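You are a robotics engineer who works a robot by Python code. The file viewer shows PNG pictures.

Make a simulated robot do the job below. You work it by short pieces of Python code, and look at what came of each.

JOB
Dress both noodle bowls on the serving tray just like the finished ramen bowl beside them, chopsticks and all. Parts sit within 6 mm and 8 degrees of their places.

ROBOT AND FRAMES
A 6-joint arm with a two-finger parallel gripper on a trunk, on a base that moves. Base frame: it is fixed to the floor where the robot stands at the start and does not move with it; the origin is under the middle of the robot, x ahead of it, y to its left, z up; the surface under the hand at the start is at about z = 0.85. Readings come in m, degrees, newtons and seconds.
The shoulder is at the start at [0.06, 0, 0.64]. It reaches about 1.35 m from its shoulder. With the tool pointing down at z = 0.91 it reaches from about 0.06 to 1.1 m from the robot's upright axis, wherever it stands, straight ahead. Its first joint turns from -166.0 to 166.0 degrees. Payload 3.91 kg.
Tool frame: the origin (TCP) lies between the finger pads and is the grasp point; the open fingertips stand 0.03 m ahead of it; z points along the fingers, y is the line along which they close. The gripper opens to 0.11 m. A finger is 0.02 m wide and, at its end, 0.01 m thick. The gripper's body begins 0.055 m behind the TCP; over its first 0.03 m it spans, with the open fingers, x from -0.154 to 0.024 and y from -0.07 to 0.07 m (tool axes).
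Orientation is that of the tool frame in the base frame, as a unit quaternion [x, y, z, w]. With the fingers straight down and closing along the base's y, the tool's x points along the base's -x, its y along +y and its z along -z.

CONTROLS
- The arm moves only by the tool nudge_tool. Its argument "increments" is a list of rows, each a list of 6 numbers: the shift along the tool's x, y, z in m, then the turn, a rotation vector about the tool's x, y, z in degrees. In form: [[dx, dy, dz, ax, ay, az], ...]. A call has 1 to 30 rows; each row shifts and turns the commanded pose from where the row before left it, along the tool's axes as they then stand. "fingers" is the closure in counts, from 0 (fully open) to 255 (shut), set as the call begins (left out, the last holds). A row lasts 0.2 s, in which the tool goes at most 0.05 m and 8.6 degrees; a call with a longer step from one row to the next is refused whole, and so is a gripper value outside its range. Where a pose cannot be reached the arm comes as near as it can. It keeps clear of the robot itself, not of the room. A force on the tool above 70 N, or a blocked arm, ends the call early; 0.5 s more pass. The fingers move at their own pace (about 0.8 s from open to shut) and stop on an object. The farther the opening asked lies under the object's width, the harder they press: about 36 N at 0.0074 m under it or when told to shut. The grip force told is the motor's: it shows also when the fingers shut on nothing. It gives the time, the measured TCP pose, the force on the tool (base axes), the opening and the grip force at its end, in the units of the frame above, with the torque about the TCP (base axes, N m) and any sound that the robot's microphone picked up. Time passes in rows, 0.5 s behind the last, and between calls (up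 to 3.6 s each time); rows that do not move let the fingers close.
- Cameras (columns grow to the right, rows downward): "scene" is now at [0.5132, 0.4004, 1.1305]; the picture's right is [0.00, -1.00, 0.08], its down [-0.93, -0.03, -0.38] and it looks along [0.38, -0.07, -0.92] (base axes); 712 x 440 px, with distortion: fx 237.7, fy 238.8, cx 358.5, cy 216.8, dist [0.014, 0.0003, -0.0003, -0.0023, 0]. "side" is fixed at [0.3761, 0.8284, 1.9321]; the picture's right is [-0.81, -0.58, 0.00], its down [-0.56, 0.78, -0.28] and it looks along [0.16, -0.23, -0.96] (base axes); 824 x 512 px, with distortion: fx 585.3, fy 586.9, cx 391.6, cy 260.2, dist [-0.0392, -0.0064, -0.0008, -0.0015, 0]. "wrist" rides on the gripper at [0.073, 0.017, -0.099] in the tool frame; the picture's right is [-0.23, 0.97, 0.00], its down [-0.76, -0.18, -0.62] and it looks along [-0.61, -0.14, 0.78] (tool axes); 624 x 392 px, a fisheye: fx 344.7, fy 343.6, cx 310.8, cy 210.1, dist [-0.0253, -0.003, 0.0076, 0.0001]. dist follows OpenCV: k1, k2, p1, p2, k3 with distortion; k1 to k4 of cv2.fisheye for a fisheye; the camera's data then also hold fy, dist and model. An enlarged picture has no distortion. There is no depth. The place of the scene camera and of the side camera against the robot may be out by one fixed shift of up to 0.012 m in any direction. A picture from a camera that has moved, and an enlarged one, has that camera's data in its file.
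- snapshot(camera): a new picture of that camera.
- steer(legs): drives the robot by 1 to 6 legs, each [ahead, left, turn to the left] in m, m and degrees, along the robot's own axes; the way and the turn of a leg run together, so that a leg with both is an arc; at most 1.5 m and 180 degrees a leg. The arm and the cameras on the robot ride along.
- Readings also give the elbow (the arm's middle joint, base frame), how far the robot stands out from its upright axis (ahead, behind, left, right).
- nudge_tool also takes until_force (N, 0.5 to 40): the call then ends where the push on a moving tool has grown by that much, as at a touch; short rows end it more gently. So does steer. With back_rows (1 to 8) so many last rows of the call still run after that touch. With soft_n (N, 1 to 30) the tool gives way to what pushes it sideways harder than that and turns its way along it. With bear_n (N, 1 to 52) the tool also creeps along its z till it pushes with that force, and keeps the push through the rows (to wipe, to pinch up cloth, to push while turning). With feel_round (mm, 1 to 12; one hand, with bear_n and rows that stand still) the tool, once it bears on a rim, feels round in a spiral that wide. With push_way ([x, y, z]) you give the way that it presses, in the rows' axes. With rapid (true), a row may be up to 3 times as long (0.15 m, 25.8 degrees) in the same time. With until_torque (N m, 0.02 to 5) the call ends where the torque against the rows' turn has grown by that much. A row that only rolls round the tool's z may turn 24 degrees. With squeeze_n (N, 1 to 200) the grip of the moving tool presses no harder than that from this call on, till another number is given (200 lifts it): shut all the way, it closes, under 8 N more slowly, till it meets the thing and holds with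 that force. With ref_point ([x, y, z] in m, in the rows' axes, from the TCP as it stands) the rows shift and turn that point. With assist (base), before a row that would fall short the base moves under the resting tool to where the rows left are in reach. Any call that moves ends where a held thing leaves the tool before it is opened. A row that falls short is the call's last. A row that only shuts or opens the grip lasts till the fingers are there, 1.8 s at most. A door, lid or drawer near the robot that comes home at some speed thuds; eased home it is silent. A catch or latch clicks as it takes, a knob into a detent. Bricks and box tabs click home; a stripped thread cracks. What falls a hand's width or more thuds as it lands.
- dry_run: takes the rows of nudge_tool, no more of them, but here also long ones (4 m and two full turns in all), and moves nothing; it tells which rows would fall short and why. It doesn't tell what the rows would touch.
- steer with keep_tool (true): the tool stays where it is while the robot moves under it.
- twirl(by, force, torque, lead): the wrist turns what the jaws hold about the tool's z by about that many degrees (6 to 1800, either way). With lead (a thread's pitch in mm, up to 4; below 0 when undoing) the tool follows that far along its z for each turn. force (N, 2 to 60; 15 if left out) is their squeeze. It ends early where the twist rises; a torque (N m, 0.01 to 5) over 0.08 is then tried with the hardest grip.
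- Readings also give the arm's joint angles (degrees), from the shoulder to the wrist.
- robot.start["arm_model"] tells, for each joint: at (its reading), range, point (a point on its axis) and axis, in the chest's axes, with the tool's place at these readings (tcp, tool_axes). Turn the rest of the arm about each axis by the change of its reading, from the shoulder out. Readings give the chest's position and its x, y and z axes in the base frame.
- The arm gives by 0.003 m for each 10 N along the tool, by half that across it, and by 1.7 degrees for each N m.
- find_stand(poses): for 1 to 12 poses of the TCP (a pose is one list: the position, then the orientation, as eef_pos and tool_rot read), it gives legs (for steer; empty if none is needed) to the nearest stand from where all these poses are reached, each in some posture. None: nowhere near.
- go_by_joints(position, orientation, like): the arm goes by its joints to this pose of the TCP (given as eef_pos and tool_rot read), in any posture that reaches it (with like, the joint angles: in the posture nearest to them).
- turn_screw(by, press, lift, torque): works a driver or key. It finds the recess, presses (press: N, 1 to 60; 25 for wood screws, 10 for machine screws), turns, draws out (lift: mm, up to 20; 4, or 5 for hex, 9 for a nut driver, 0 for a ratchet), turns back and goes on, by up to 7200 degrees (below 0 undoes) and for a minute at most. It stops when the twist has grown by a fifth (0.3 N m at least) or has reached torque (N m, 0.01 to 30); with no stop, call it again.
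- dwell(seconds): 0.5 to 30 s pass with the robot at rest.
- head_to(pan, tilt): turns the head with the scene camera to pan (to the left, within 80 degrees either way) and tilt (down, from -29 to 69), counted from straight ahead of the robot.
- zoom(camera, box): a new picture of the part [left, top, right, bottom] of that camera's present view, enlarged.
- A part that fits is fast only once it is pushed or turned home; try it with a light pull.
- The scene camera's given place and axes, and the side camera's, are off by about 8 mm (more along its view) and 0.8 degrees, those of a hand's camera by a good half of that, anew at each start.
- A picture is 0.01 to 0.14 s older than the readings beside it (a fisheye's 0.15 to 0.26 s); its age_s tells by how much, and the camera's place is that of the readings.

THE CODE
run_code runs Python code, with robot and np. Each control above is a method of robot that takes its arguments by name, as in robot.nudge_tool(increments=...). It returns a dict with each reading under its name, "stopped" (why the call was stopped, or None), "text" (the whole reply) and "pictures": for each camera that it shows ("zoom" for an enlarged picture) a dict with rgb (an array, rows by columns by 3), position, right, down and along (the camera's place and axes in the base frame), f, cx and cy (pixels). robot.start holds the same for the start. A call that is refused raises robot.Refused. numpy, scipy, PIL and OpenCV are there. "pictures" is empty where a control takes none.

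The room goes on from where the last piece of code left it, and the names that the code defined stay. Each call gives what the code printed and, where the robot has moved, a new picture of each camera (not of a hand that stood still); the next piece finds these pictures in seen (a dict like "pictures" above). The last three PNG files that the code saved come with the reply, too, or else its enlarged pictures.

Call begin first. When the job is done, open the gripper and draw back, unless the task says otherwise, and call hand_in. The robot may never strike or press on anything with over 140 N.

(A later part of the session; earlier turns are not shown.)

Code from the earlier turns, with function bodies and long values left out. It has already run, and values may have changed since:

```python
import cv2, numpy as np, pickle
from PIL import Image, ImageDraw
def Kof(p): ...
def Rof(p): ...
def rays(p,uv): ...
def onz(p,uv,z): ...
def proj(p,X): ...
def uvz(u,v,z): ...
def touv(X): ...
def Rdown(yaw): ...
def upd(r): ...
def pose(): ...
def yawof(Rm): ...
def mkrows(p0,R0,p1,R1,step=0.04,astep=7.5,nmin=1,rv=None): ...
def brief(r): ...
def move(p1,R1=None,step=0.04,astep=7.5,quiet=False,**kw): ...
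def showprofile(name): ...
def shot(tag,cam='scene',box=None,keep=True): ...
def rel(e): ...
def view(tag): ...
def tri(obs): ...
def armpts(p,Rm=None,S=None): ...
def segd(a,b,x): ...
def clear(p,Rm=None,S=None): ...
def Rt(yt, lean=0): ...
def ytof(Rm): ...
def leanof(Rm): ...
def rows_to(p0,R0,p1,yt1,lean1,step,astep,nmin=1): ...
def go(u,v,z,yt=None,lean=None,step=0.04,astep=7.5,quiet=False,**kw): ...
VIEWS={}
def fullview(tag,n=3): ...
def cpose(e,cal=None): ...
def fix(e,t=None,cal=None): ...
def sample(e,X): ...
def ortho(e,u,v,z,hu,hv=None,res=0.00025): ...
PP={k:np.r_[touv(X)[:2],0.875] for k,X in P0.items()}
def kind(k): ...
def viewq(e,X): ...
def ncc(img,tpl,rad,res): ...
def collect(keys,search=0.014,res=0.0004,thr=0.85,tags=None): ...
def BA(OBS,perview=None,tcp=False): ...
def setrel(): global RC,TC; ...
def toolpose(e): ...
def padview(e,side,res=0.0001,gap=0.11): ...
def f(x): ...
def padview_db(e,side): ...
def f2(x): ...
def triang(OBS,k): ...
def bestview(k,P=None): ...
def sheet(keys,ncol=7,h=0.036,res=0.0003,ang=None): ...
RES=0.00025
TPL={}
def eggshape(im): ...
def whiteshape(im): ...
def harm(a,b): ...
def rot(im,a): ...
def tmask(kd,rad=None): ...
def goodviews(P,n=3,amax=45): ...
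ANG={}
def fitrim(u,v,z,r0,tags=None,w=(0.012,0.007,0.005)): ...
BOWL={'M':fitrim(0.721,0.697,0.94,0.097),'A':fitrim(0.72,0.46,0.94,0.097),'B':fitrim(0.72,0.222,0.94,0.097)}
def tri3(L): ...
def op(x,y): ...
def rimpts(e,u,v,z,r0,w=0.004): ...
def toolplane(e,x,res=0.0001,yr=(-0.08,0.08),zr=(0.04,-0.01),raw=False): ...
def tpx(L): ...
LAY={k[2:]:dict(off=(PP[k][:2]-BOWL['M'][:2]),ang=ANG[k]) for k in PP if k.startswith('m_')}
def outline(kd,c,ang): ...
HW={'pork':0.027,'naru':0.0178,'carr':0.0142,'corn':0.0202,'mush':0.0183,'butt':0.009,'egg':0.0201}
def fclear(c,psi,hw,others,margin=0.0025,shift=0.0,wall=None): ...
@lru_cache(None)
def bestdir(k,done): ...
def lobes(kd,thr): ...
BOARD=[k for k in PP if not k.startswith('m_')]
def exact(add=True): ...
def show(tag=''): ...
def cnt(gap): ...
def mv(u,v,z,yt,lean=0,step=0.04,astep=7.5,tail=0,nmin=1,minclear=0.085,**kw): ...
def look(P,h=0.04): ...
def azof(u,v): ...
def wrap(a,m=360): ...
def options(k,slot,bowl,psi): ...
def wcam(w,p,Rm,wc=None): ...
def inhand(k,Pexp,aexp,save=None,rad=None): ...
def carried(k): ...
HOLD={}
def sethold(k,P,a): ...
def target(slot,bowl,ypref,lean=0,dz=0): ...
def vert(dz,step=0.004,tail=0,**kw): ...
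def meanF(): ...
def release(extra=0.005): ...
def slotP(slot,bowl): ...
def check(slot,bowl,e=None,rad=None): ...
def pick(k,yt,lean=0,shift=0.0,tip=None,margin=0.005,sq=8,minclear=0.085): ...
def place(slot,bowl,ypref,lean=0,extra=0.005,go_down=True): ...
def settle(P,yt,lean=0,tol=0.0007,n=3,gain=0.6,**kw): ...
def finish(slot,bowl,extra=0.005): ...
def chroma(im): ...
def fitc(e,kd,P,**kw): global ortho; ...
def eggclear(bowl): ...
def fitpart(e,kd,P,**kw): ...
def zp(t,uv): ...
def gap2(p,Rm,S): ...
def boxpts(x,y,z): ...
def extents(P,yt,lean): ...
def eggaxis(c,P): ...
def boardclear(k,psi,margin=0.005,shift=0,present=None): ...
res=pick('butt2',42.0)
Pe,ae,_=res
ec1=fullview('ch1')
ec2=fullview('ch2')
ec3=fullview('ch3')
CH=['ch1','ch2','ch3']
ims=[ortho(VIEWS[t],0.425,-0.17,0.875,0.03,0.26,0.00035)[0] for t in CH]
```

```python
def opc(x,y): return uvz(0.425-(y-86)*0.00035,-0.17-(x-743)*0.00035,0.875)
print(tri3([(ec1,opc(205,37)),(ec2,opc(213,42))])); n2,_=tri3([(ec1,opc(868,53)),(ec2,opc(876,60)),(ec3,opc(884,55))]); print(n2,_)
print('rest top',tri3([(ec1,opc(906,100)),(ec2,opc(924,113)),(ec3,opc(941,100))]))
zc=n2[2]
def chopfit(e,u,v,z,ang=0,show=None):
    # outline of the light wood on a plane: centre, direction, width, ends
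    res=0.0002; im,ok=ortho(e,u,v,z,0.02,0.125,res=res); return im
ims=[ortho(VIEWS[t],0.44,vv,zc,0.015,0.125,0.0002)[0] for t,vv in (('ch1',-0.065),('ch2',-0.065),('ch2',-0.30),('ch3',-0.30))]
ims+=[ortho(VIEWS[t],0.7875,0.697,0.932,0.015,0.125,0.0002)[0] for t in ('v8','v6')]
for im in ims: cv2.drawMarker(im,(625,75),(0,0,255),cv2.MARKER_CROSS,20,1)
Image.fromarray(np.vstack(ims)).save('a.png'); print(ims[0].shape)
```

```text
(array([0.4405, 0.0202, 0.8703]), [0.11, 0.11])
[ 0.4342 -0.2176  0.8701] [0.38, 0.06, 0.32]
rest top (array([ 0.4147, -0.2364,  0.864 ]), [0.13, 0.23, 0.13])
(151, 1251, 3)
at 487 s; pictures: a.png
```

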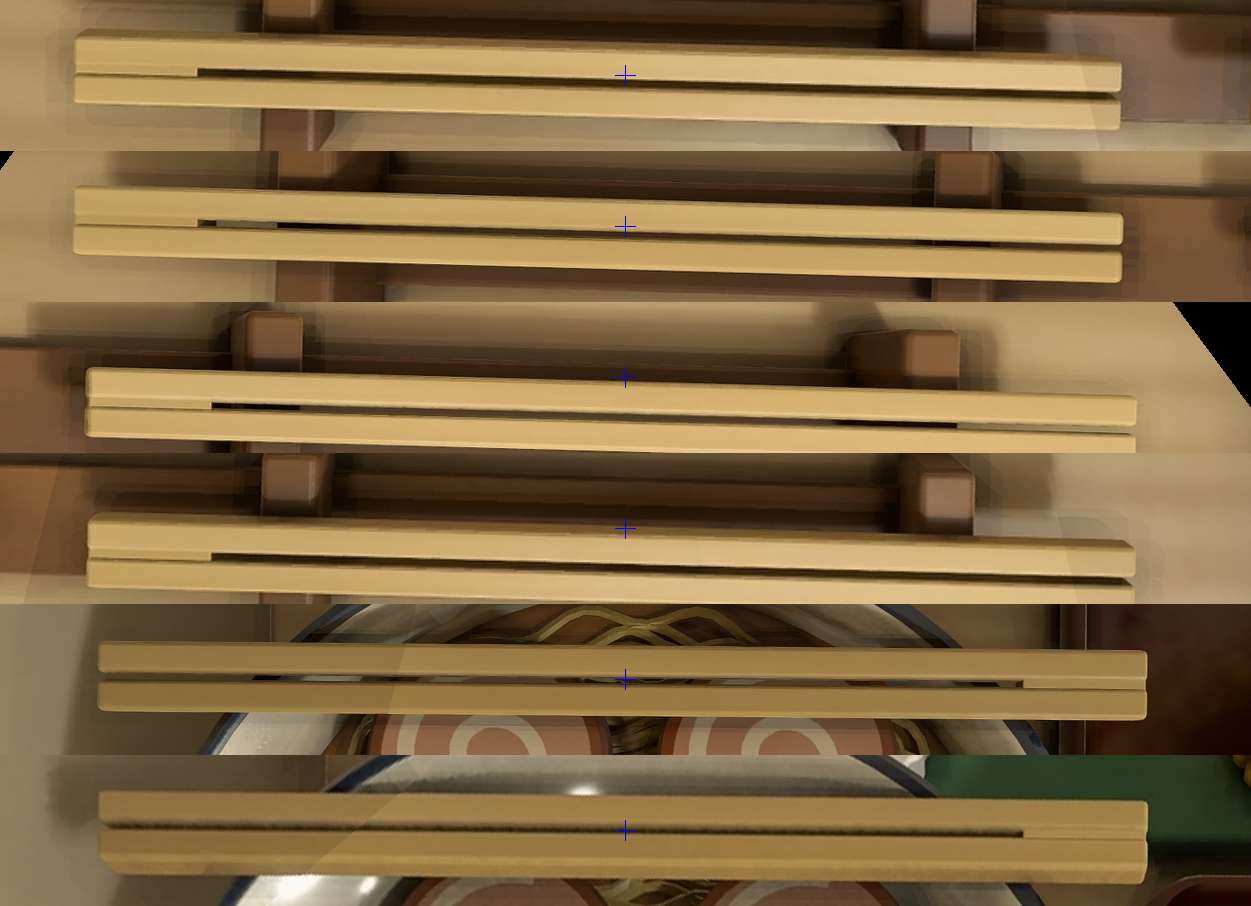

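```python
CHP={'c1':np.array([0.4384,-0.0597,0.8702]),'c2':np.array([0.4321,-0.2973,0.8702])}
CHOFF=np.array([0.7871,0.6974])-BOWL['M'][:2]; CHZ=0.932+0.0049
def chophover(c):
    P=CHP[c]; mv(P[0],P[1],1.02,-91.53,fingers=cnt(0.028)); H=np.r_[P[:2],0.915]
    mv(*H,-91.53,step=0.025,tail=2); settle(H,-91.53); show('hover')
    e=shot('h',keep=False); im=ortho(e,P[0],P[1],P[2],0.02,0.125,res=0.0002)[0].copy(); cv2.line(im,(0,100-17),(1250,100+17),(0,0,255),1); Image.fromarray(im).save('a.png')
chophover('c1')
```

```text
hover uvz [ 0.4384 -0.0594  0.9151] yt -91.55 lean 0.05 roll 0.24 F [0.3, -0.3, 0.6] gap 0.0305 gf 0.1 j7 32.3 t 492.9
at 493 s; pictures: scene, wrist, side, a.png
```

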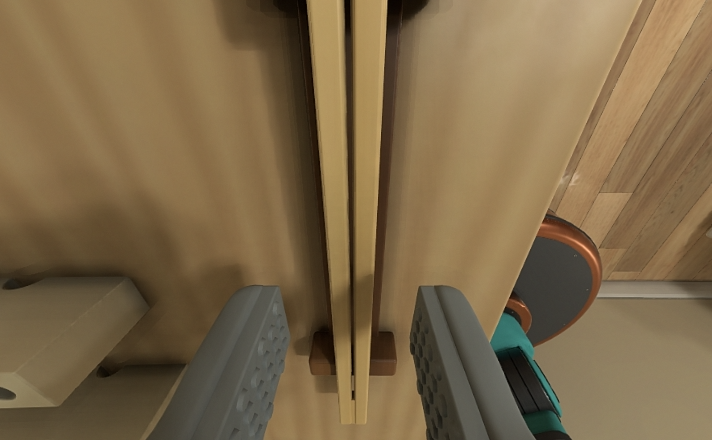

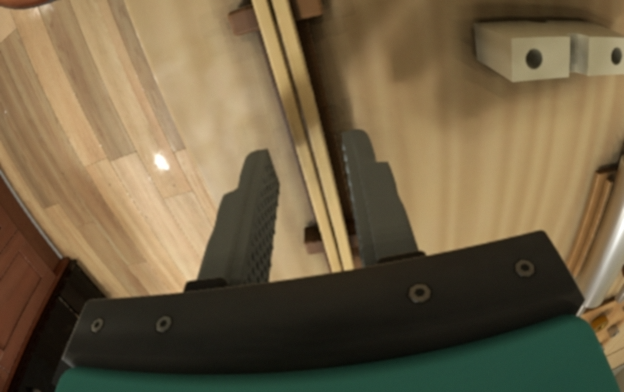

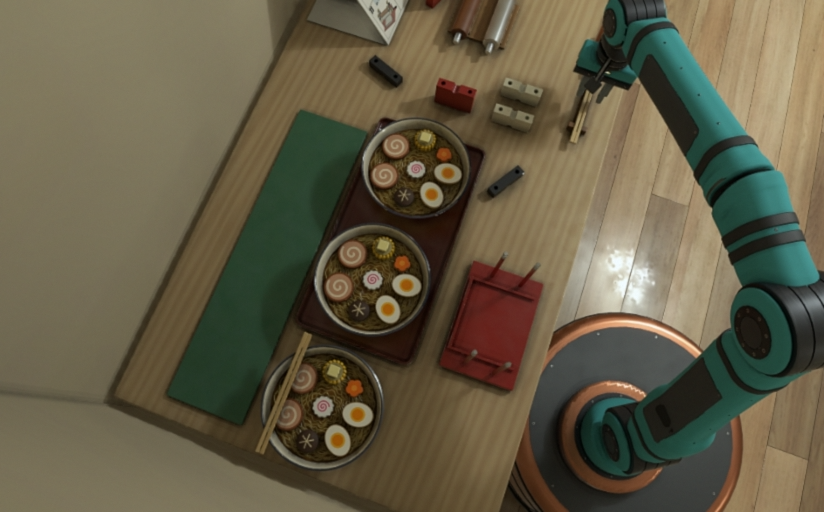

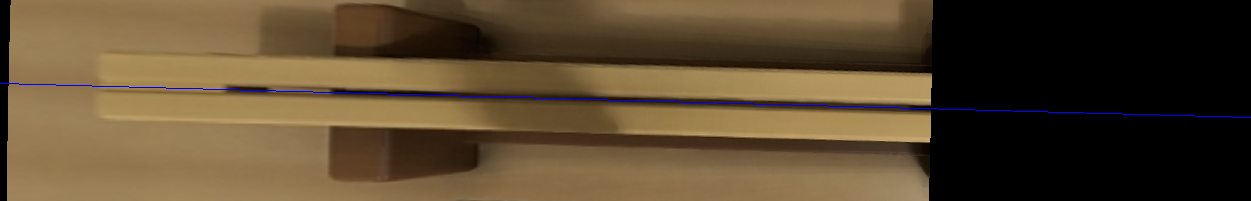

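```python
def chopgrab(c):
    p,Rm,_=exact(); r=vert(0.8905-p[2],step=0.008,until_force=4); assert not r['stopped']
    upd(robot.nudge_tool(increments=[[0.]*6],fingers=255,squeeze_n=12)); upd(robot.nudge_tool(increments=[[0.]*6]*2)); show('closed')
    p,Rm,e=exact(); HOLD.update(k=c,Xt=Rm.inv().apply(uvz(*CHP[c])-p),lean=leanof(Rm),Rg=Rm,eg=e); print(HOLD['Xt'])
    vert(0.01,step=0.005); vert(0.04,step=0.02,tail=2); show('lifted')
    chopview()
def chopview(name='a.png'):
    p,Rm,e=exact(); ims=[]
    w=wcam(robot.snapshot(camera='wrist')['pictures']['wrist'],p,Rm)
    xx=np.arange(0.125,-0.125,-0.0002); yy=np.arange(0.015,-0.015,-0.0002)
    X=np.stack(np.broadcast_arrays(xx[None,:],yy[:,None],0.0),-1).reshape(-1,3)
    X=(Rm*HOLD['Rg'].inv()*Rt(-91.53)).apply(X)+p+Rm.apply(HOLD['Xt'])
    for c_ in (e,w):
        im=sample(c_,X.reshape(len(yy),len(xx),3))[0].copy()
        cv2.rectangle(im,(100,75-35),(1150,75+35),(0,0,255),1); ims.append(im)
    Image.fromarray(np.vstack(ims)).save(name)
chopgrab('c1')
```

```text
closed uvz [ 0.4394 -0.0604  0.8902] yt -91.55 lean 0.19 roll 0.20 F [0.1, 0.0, 0.5] gap 0.0133 gf 9.9 j7 32.3 t 496.6 
[ 0.0006 -0.0011  0.02  ]
lifted uvz [ 0.439  -0.0589  0.9405] yt -91.55 lean 0.19 roll 0.19 F [0.2, -0.8, -0.5] gap 0.0133 gf 10.0 j7 32.4 t 498.5
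at 499 s; pictures: scene, wrist, side, a.png
```

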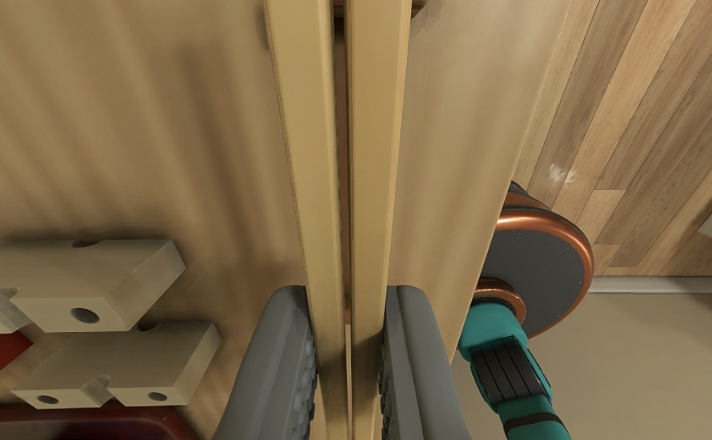

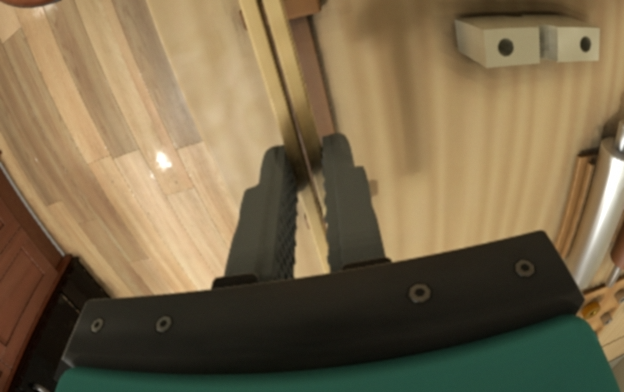

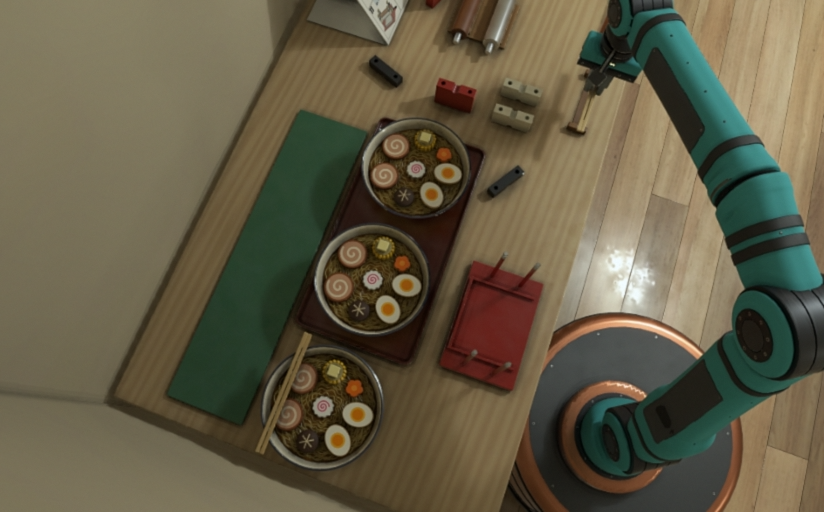

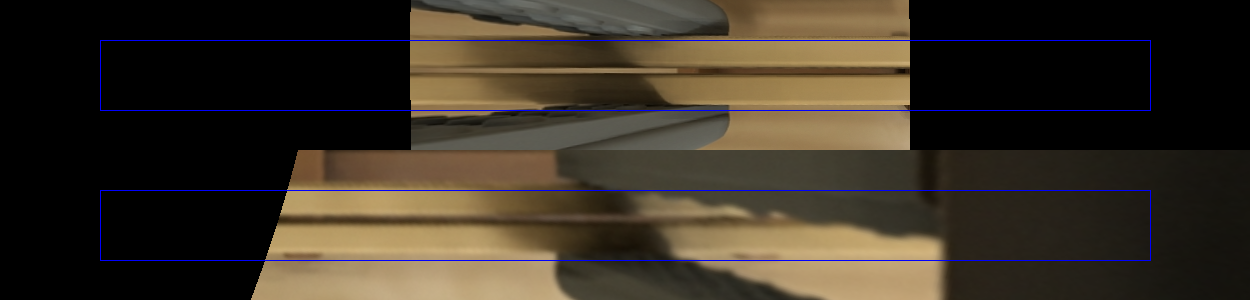

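```python
def chopcarry(bowl):
    HOLD['Xt'][1]=0.0
    p,Rm,_=exact(); P0_=touv(p); mv(P0_[0],P0_[1],1.09,-91.53,step=0.03)
    mv(0.68,0.20,1.09,-91.53,step=0.03)
    mv(0.74,BOWL[bowl][1],1.07,89.54,step=0.03,astep=6)
    X=uvz(*(BOWL[bowl][:2]+CHOFF),CHZ); l=HOLD['lean']; P=touv(X-Rt(89.54,l).apply(HOLD['Xt'])); print('target',P)
    H=P+[0,0,0.015]; mv(P[0],P[1],1.02,89.54,l,step=0.02); mv(*H,89.54,l,step=0.015,tail=2); settle(H,89.54,l); show('above')
    HOLD.update(P=P,yt=89.54); chopview()
chopcarry('A')
```

```text
target [0.7848 0.463  0.9569]
above uvz [0.7852 0.4625 0.9723] yt 89.47 lean 0.29 roll -0.10 F [-0.6, -0.1, -0.1] gap 0.0133 gf 9.8 j7 -94.6 t 513.5
at 514 s; pictures: scene, wrist, side, a.png
```

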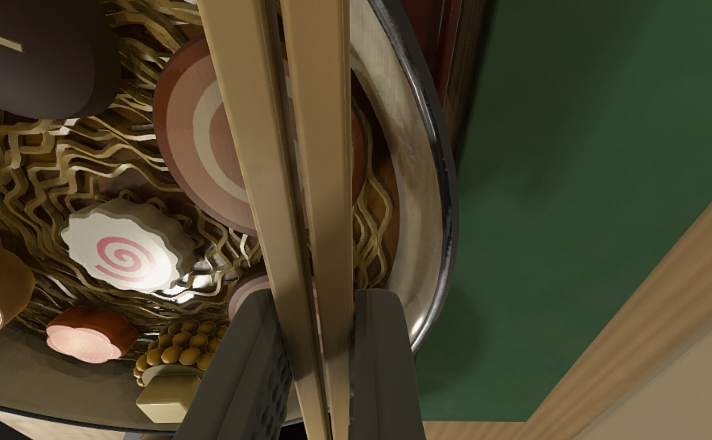

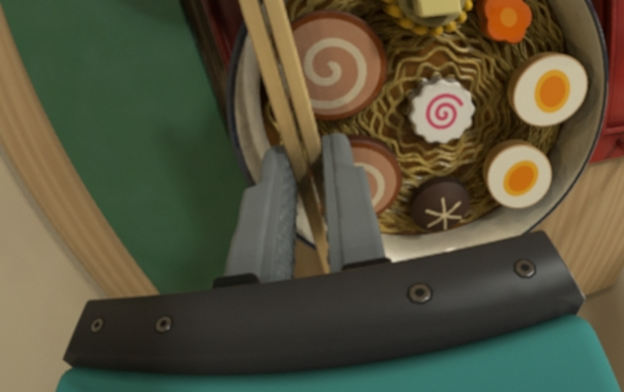

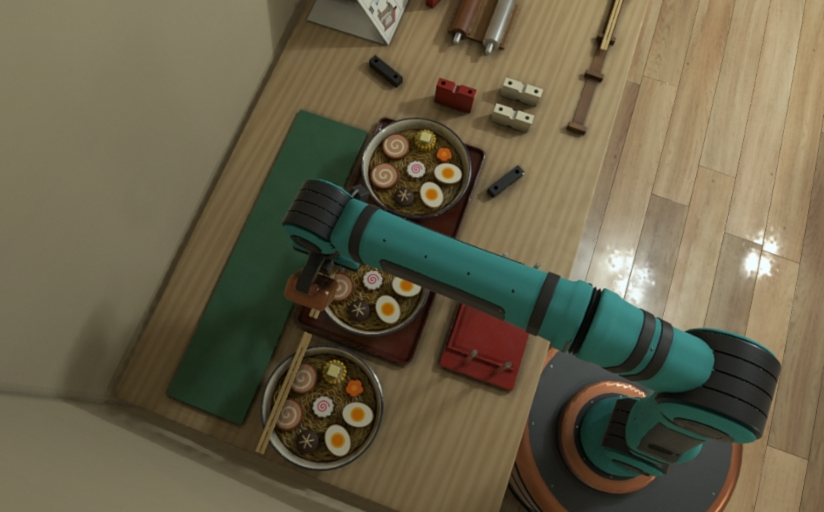

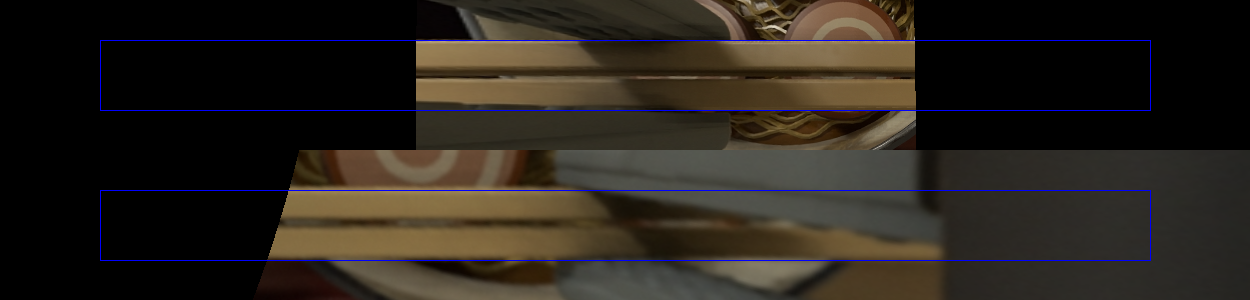

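```python
def chopdown(bowl):
    P=HOLD['P']; p,Rm,_=exact(); r=vert(P[2]+0.004-p[2],step=0.004,until_force=2.5); assert not r['stopped']
    p,Rm,_=exact(); d=touv(p)-P
    if np.linalg.norm(d[:2])>0.001:
        upd(robot.nudge_tool(increments=[[float(x) for x in Rm.inv().apply(uvz(-d[0]*0.6,-d[1]*0.6,0))]+[0,0,0],[0.]*6],until_force=2.5)); p,Rm,_=exact()
    r=vert(P[2]-p[2],step=0.0015,until_force=2); F=meanF(); p,Rm,_=exact(); print('F',F,'down err',np.round((touv(p)-P)*1000,1))
    if F[2]<0.5 and p[2]-P[2]>0.0003:
        r=vert(P[2]-p[2],step=0.001,until_force=2); F=meanF(); p,Rm,_=exact(); print('F',F,'down err',np.round((touv(p)-P)*1000,1))
    assert p[2]-P[2]<0.002
    release(0.007); show('open'); vert(0.02,step=0.005); vert(0.07,step=0.025)
def chopcheck(bowl,tag):
    b=BOWL[bowl]; mv(b[0]+0.03,b[1],1.09,0,tail=3); e=fullview(tag)
    ims=[ortho(VIEWS['v8'],*(BOWL['M'][:2]+CHOFF),0.932,0.015,0.125,0.0002)[0].copy(),ortho(e,*(b[:2]+CHOFF),CHZ,0.015,0.125,0.0002)[0].copy()]
    for im in ims: cv2.polylines(im,[np.array([[101,37],[1149,45],[1149,114],[101,106]])],True,(0,0,255),1)
    Image.fromarray(np.vstack(ims)).save('a.png'); return e
chopdown('A'); eA=chopcheck('A','A1')
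```

```text
F [-0.18, -0.35, 0.7] down err [ 0.8 -0.   0. ]
open uvz [0.7853 0.4628 0.9567] yt 89.48 lean 0.22 roll -0.00 F [-0.1, -0.3, -0.6] gap 0.0203 gf 0.0 j7 -94.6 t 516.9
at 522 s; pictures: scene, wrist, side, a.png
```

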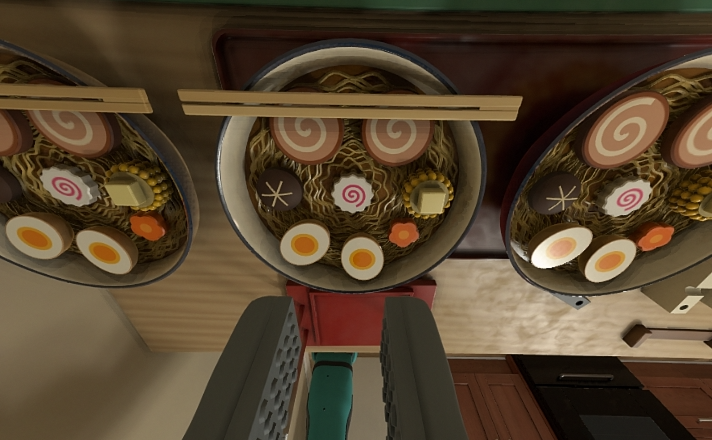

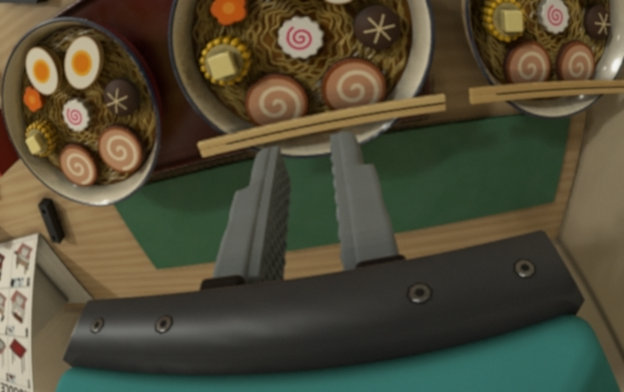

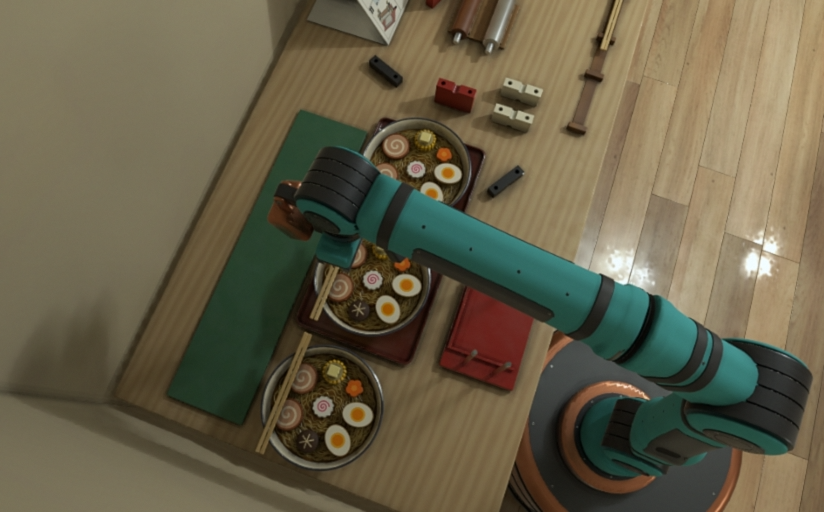

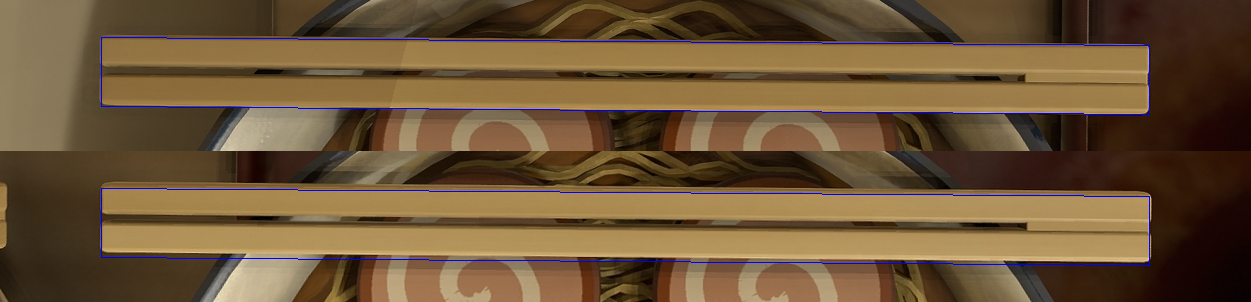

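```python
mv(0.66,0.20,1.10,-45); mv(0.47,-0.20,1.08,-91.53)
chophover('c2')
```

```text
hover uvz [ 0.4317 -0.2975  0.9156] yt -91.93 lean 0.04 roll 0.08 F [-0.6, 0.1, -0.2] gap 0.0284 gf 0.1 j7 24.6 t 532.7
at 533 s; pictures: scene, wrist, side, a.png
```

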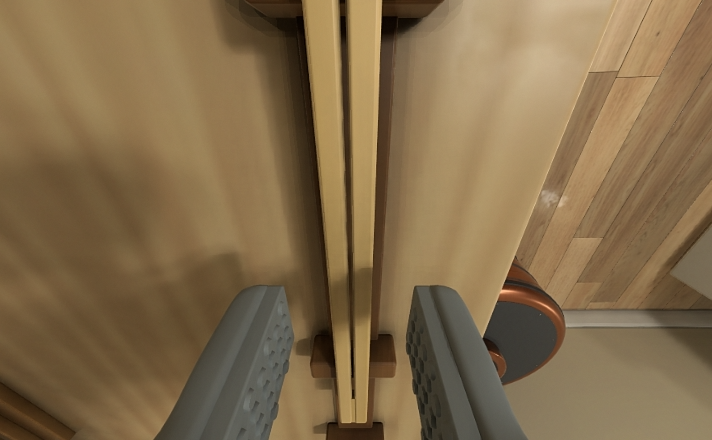

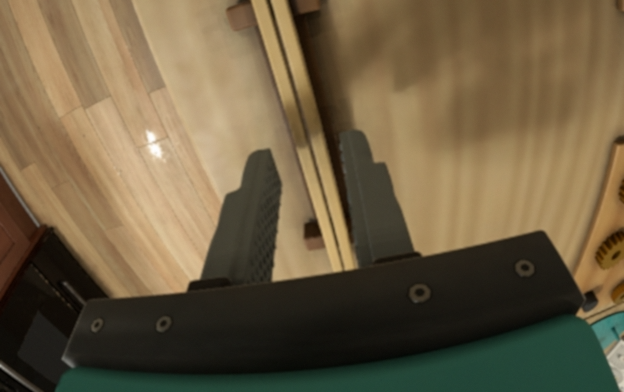

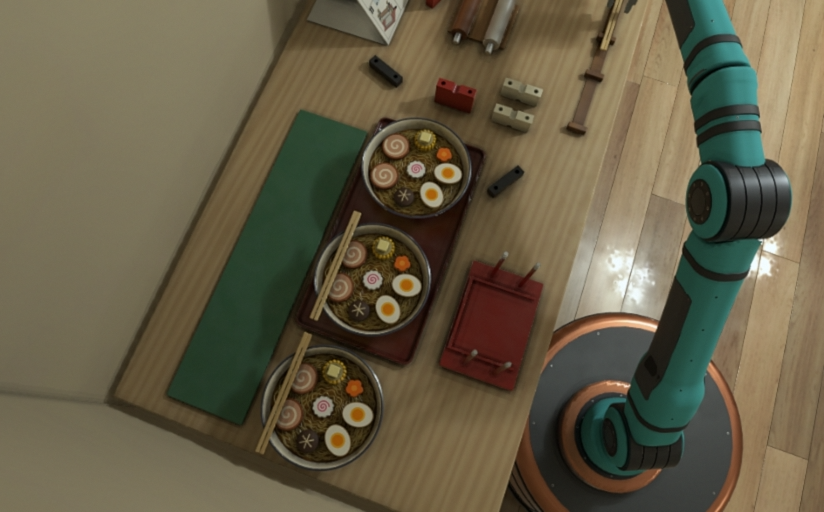

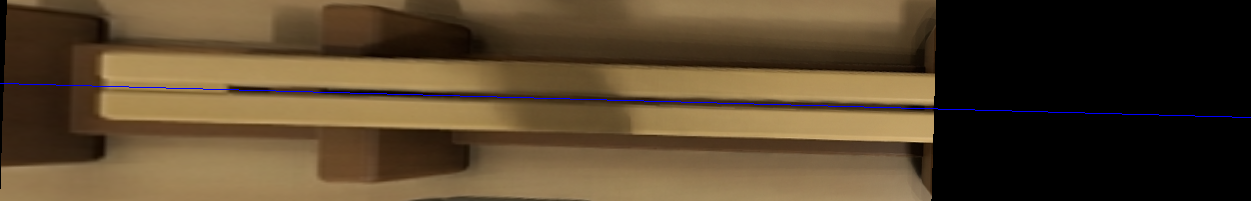

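```python
chopgrab('c2'); chopcarry('B')
```

```text
closed uvz [ 0.4316 -0.2977  0.8913] yt -91.92 lean 0.16 roll -0.04 F [0.2, -0.1, 1.8] gap 0.0132 gf 10.3 j7 24.6 t 536.2 
[0.0003 0.0005 0.0211]
lifted uvz [ 0.4326 -0.2968  0.9417] yt -91.93 lean 0.21 roll -0.08 F [0.3, -0.6, -0.2] gap 0.0134 gf 10.4 j7 24.7 t 537.9 
target [0.7826 0.2328 0.958 ]
above uvz [0.7824 0.2331 0.9742] yt 89.53 lean 0.27 roll -0.20 F [0.8, -0.1, 0.3] gap 0.0132 gf 9.9 j7 -112.4 t 554.1
at 554 s; pictures: scene, wrist, side, a.png
```

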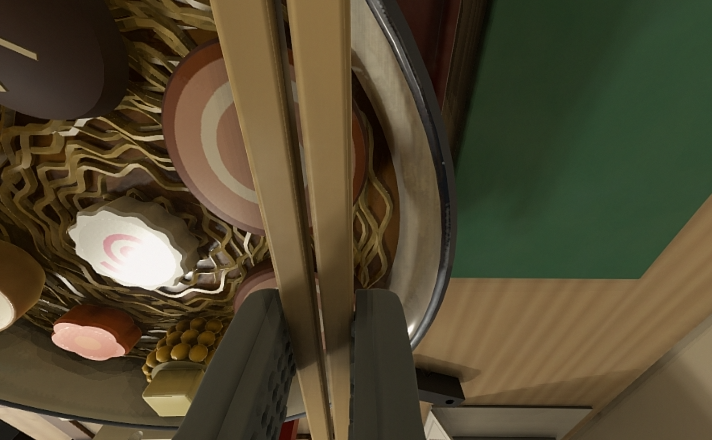

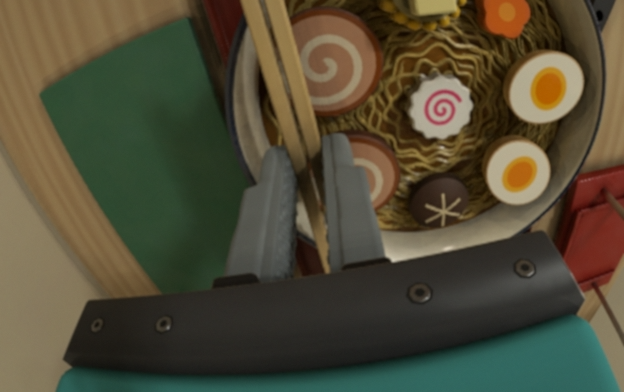

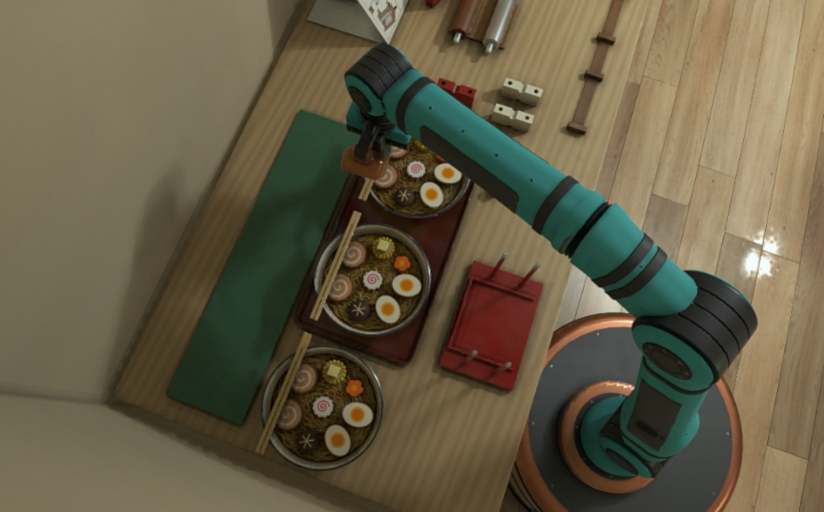

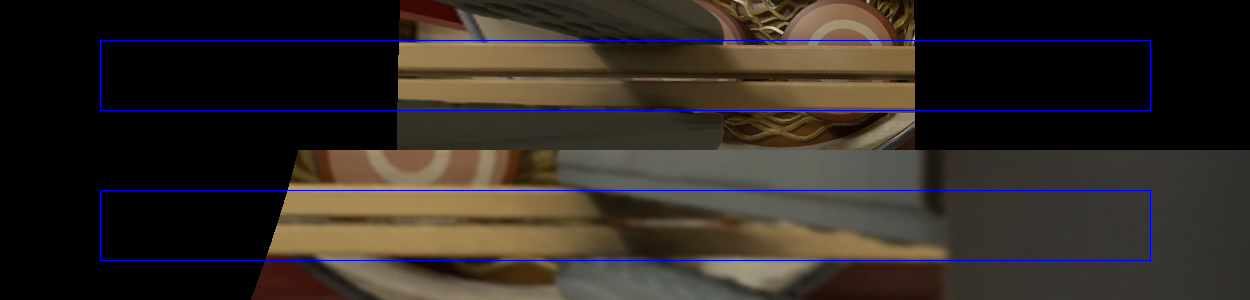

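```python
chopdown('B'); eB=chopcheck('B','B2')
```

```text
stopped: stopped in row 3: the force on the tool changed by as much as was asked; the commanded pose now lies on the row's line, as far along as the tool got
F [0.26, -0.08, 0.13] down err [-0.9  0.8  1.5]
stopped: stopped in row 2: the force on the tool changed by as much as was asked; the commanded pose now lies on the row's line, as far along as the tool got
F [0.05, -0.02, -0.09] down err [-0.4  0.5  1.9]
open uvz [0.7824 0.233  0.9594] yt 89.53 lean 0.26 roll -0.10 F [-0.3, -0.8, -0.2] gap 0.0203 gf 0.1 j7 -112.4 t 560.1
at 565 s; pictures: scene, wrist, side, a.png
```

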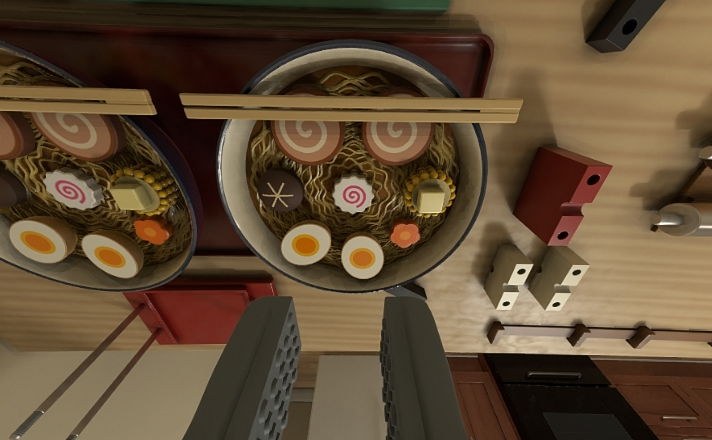

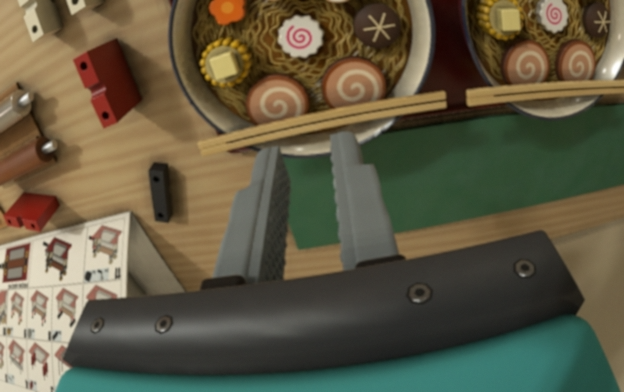

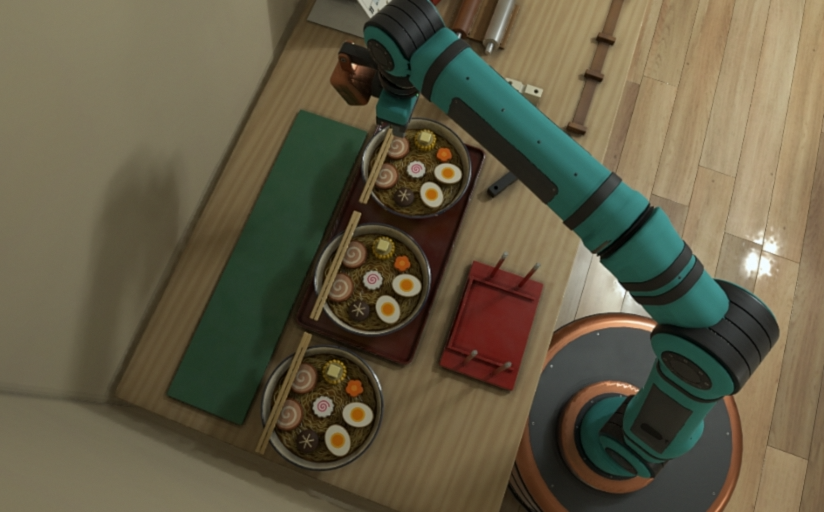

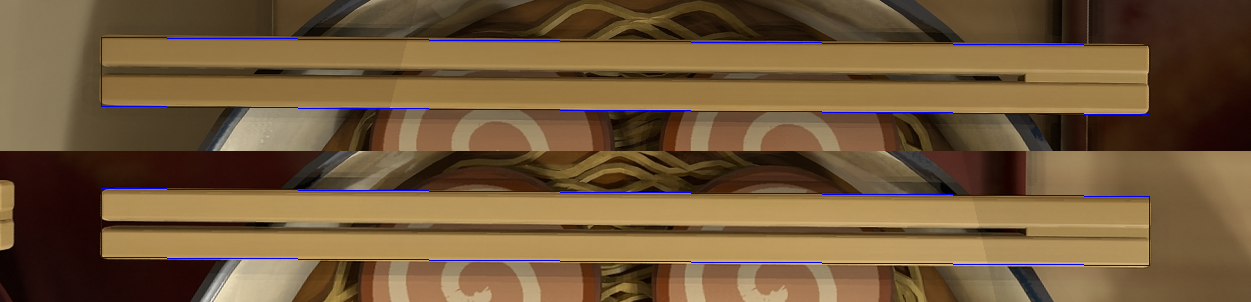

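```python
FV={}
for b in 'BAM':
    c=BOWL[b]; mv(c[0]-0.02,c[1]-0.02,c[2]+0.16,-90,tail=3,fingers=0); FV[b]=fullview('F'+b)
    print(b,'rim now',end=' '); fitrim(*c,tags=['F'+b]+{'A':['A1'],'B':['B2'],'M':['v8']}[b],w=(0.003,)); print('  was',c)
RAD2={'pork':0.012,'egg':0.024,'naru':0.016,'mush':0.013,'carr':0.014,'corn':0.0195,'butt':0.011}
for b in 'AB':
    for sl in LAY:
        P=slotP(sl,b); Pm=np.r_[BOWL['M'][:2]+LAY[sl]['off'],P[2]-0.0049]; kd=kind(sl)
        T=TPL[kd]; TPL[kd]=ortho(FV['M'],*Pm,0.04,res=RES)[0]
        try:
            if kd=='egg': c0,a0,*_=eggaxis(FV['M'],Pm); c1,a1,*_=eggaxis(FV[b],P); print(b,sl,np.round(c1-c0,1),'deg %.1f'%(a1-a0))
            else:
                X,a,s_=fitpart(FV[b],kd,P,search=0.004,a0=0,da=9,rad=RAD2[kd]); print(b,sl,np.round((X-P)[:2]*1000,1),'deg %.1f'%a,'score %.2f'%s_)
        finally: TPL[kd]=T
Image.fromarray(np.hstack([ortho(FV[b],*BOWL[b][:2],BOWL[b][2]-0.008,0.115,res=0.00045)[0] for b in 'MAB'])).save('a.png')
```

```text
B rim now [0.715  0.2333 0.9317 0.0989] 211 mad 0.04550268838982019
  was [0.7149 0.2333 0.9316 0.099 ]
A rim now [0.7171 0.4633 0.9318 0.099 ] 217 mad 0.04550326146833539
  was [0.7171 0.4632 0.9316 0.099 ]
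M rim now [0.7194 0.6983 0.9269 0.0989] 201 mad 0.05155641206795736
  was [0.7194 0.6982 0.9267 0.099 ]
A pork1 [-0.4 -0.6] deg -0.9 score 1.00
A pork2 [-0.1  0.5] deg 3.3 score 0.99
A corn [-0.8 -0.8] deg -0.2 score 0.98
A carr [-0.7 -0.1] deg 4.4 score 0.97
A naru [-0.1 -0.2] deg -0.5 score 1.00
A egg1 [-0.7 -1.2] deg 1.0
A egg2 [-0.7  0.5] deg 0.9
A mush [-0.5 -0.9] deg 4.8 score 1.00
A butt [-0.4 -0.7] deg 0.5 score 1.00
B pork1 [ 0.7 -0.5] deg -0.0 score 0.99
B pork2 [-0.1  0.3] deg 0.7 score 0.97
B corn [ 0.5 -0.9] deg 0.5 score 0.86
B carr [-1.3 -0.7] deg -0.3 score 0.97
B naru [-0.4 -0. ] deg -1.4 score 1.00
B egg1 [ 0.6 -0.5] deg -0.7
B egg2 [-1.   0.5] deg -1.4
B mush [-0.9 -0.7] deg 0.3 score 1.00
B butt [0.4 0.6] deg 0.9 score 0.99
at 572 s; pictures: scene, wrist, side, a.png
```

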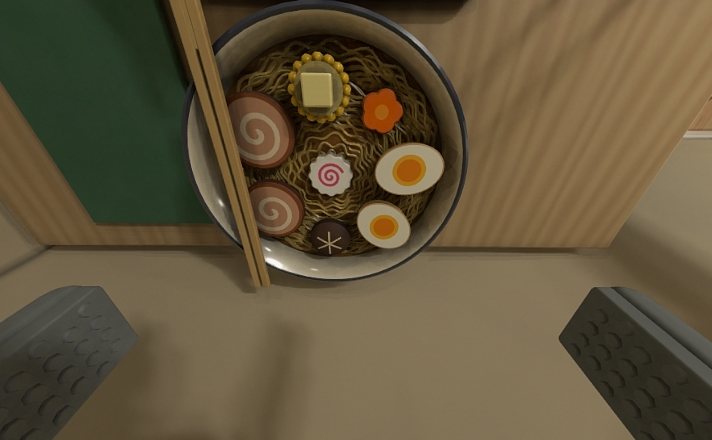

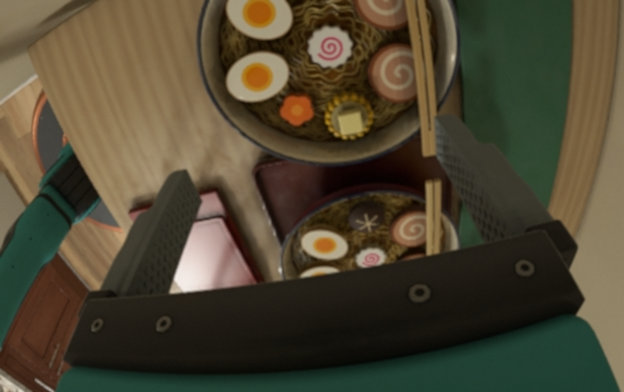

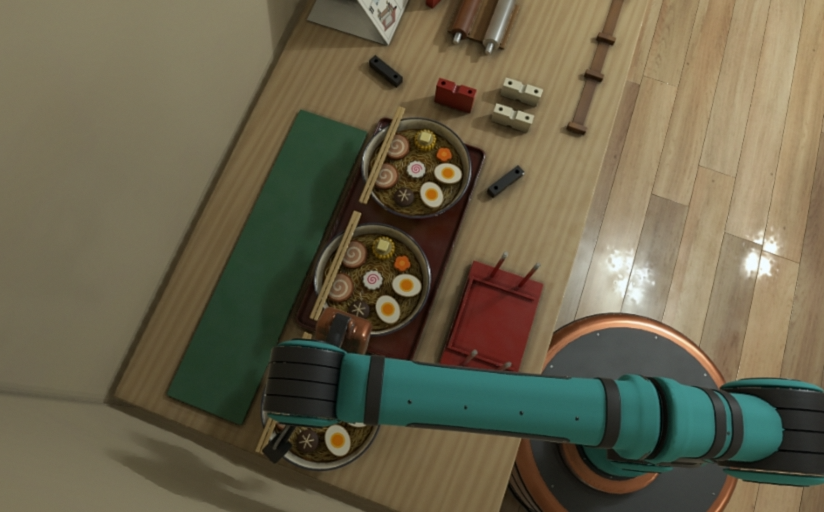

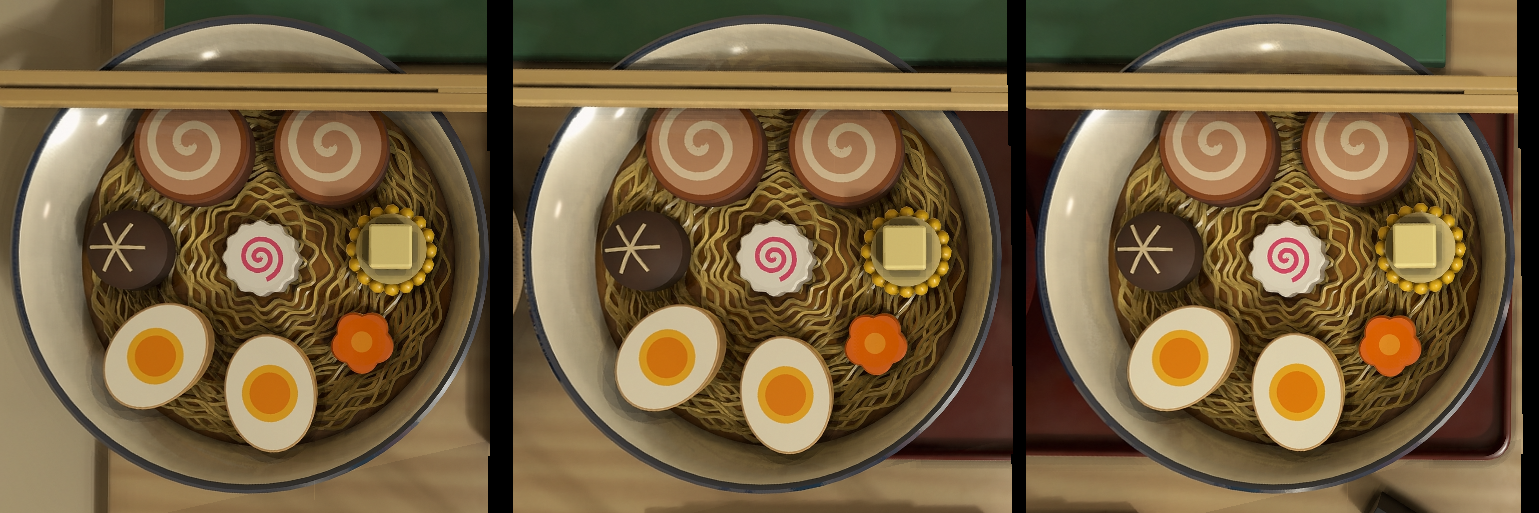

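```python
mv(0.66,0.52,1.19,-60); mv(0.44,0.22,1.20,-40,tail=2)
r=upd(robot.dwell(seconds=3)); show('final')
robot.zoom(camera='side',box=[200,80,560,490])
```

```text
final uvz [0.4401 0.2178 1.1981] yt -40.07 lean 0.21 roll 0.06 F [0.5, 0.2, -0.3] gap 0.1102 gf 0.0 j7 -1.2 t 579.7
at 580 s; pictures: scene, wrist, side, 1645_zoom.png
```

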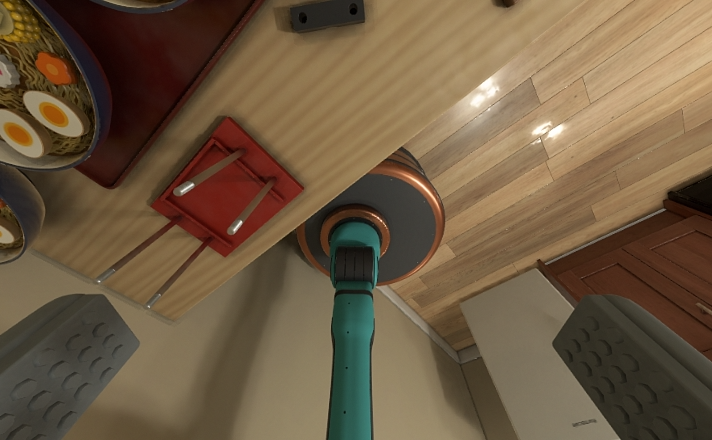

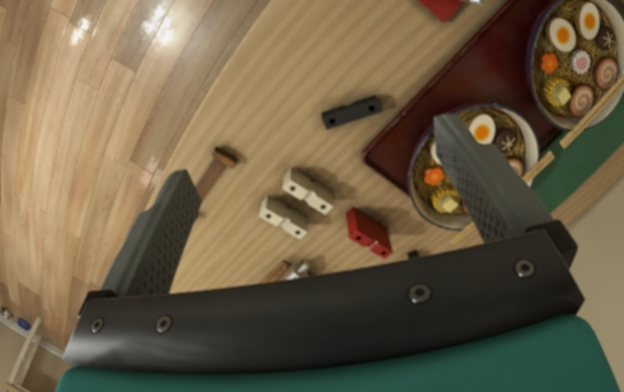

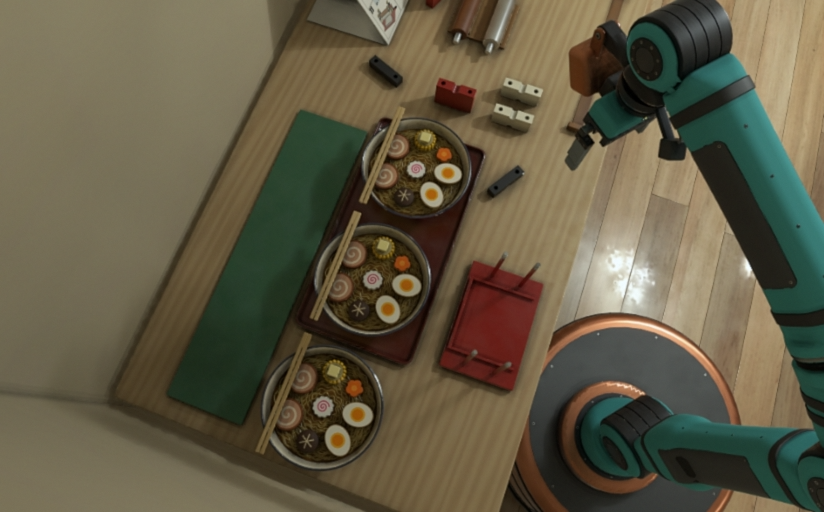

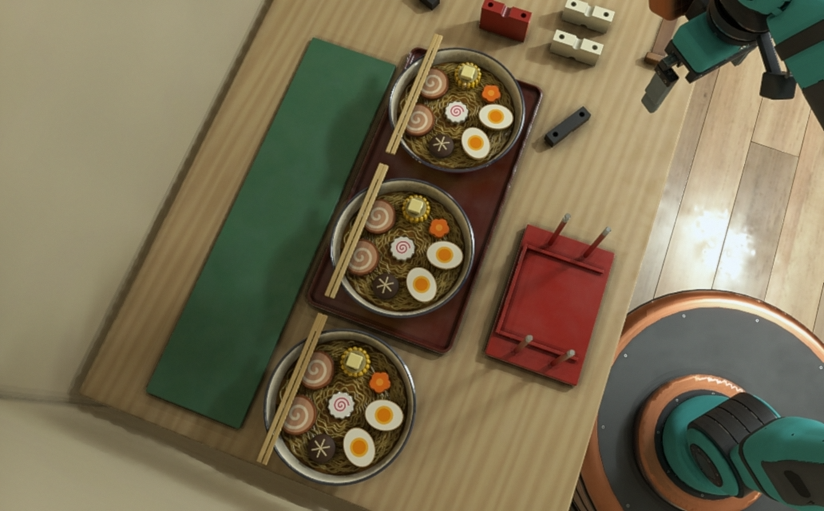

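Request:
hand_in()

```text
Handed in.
```

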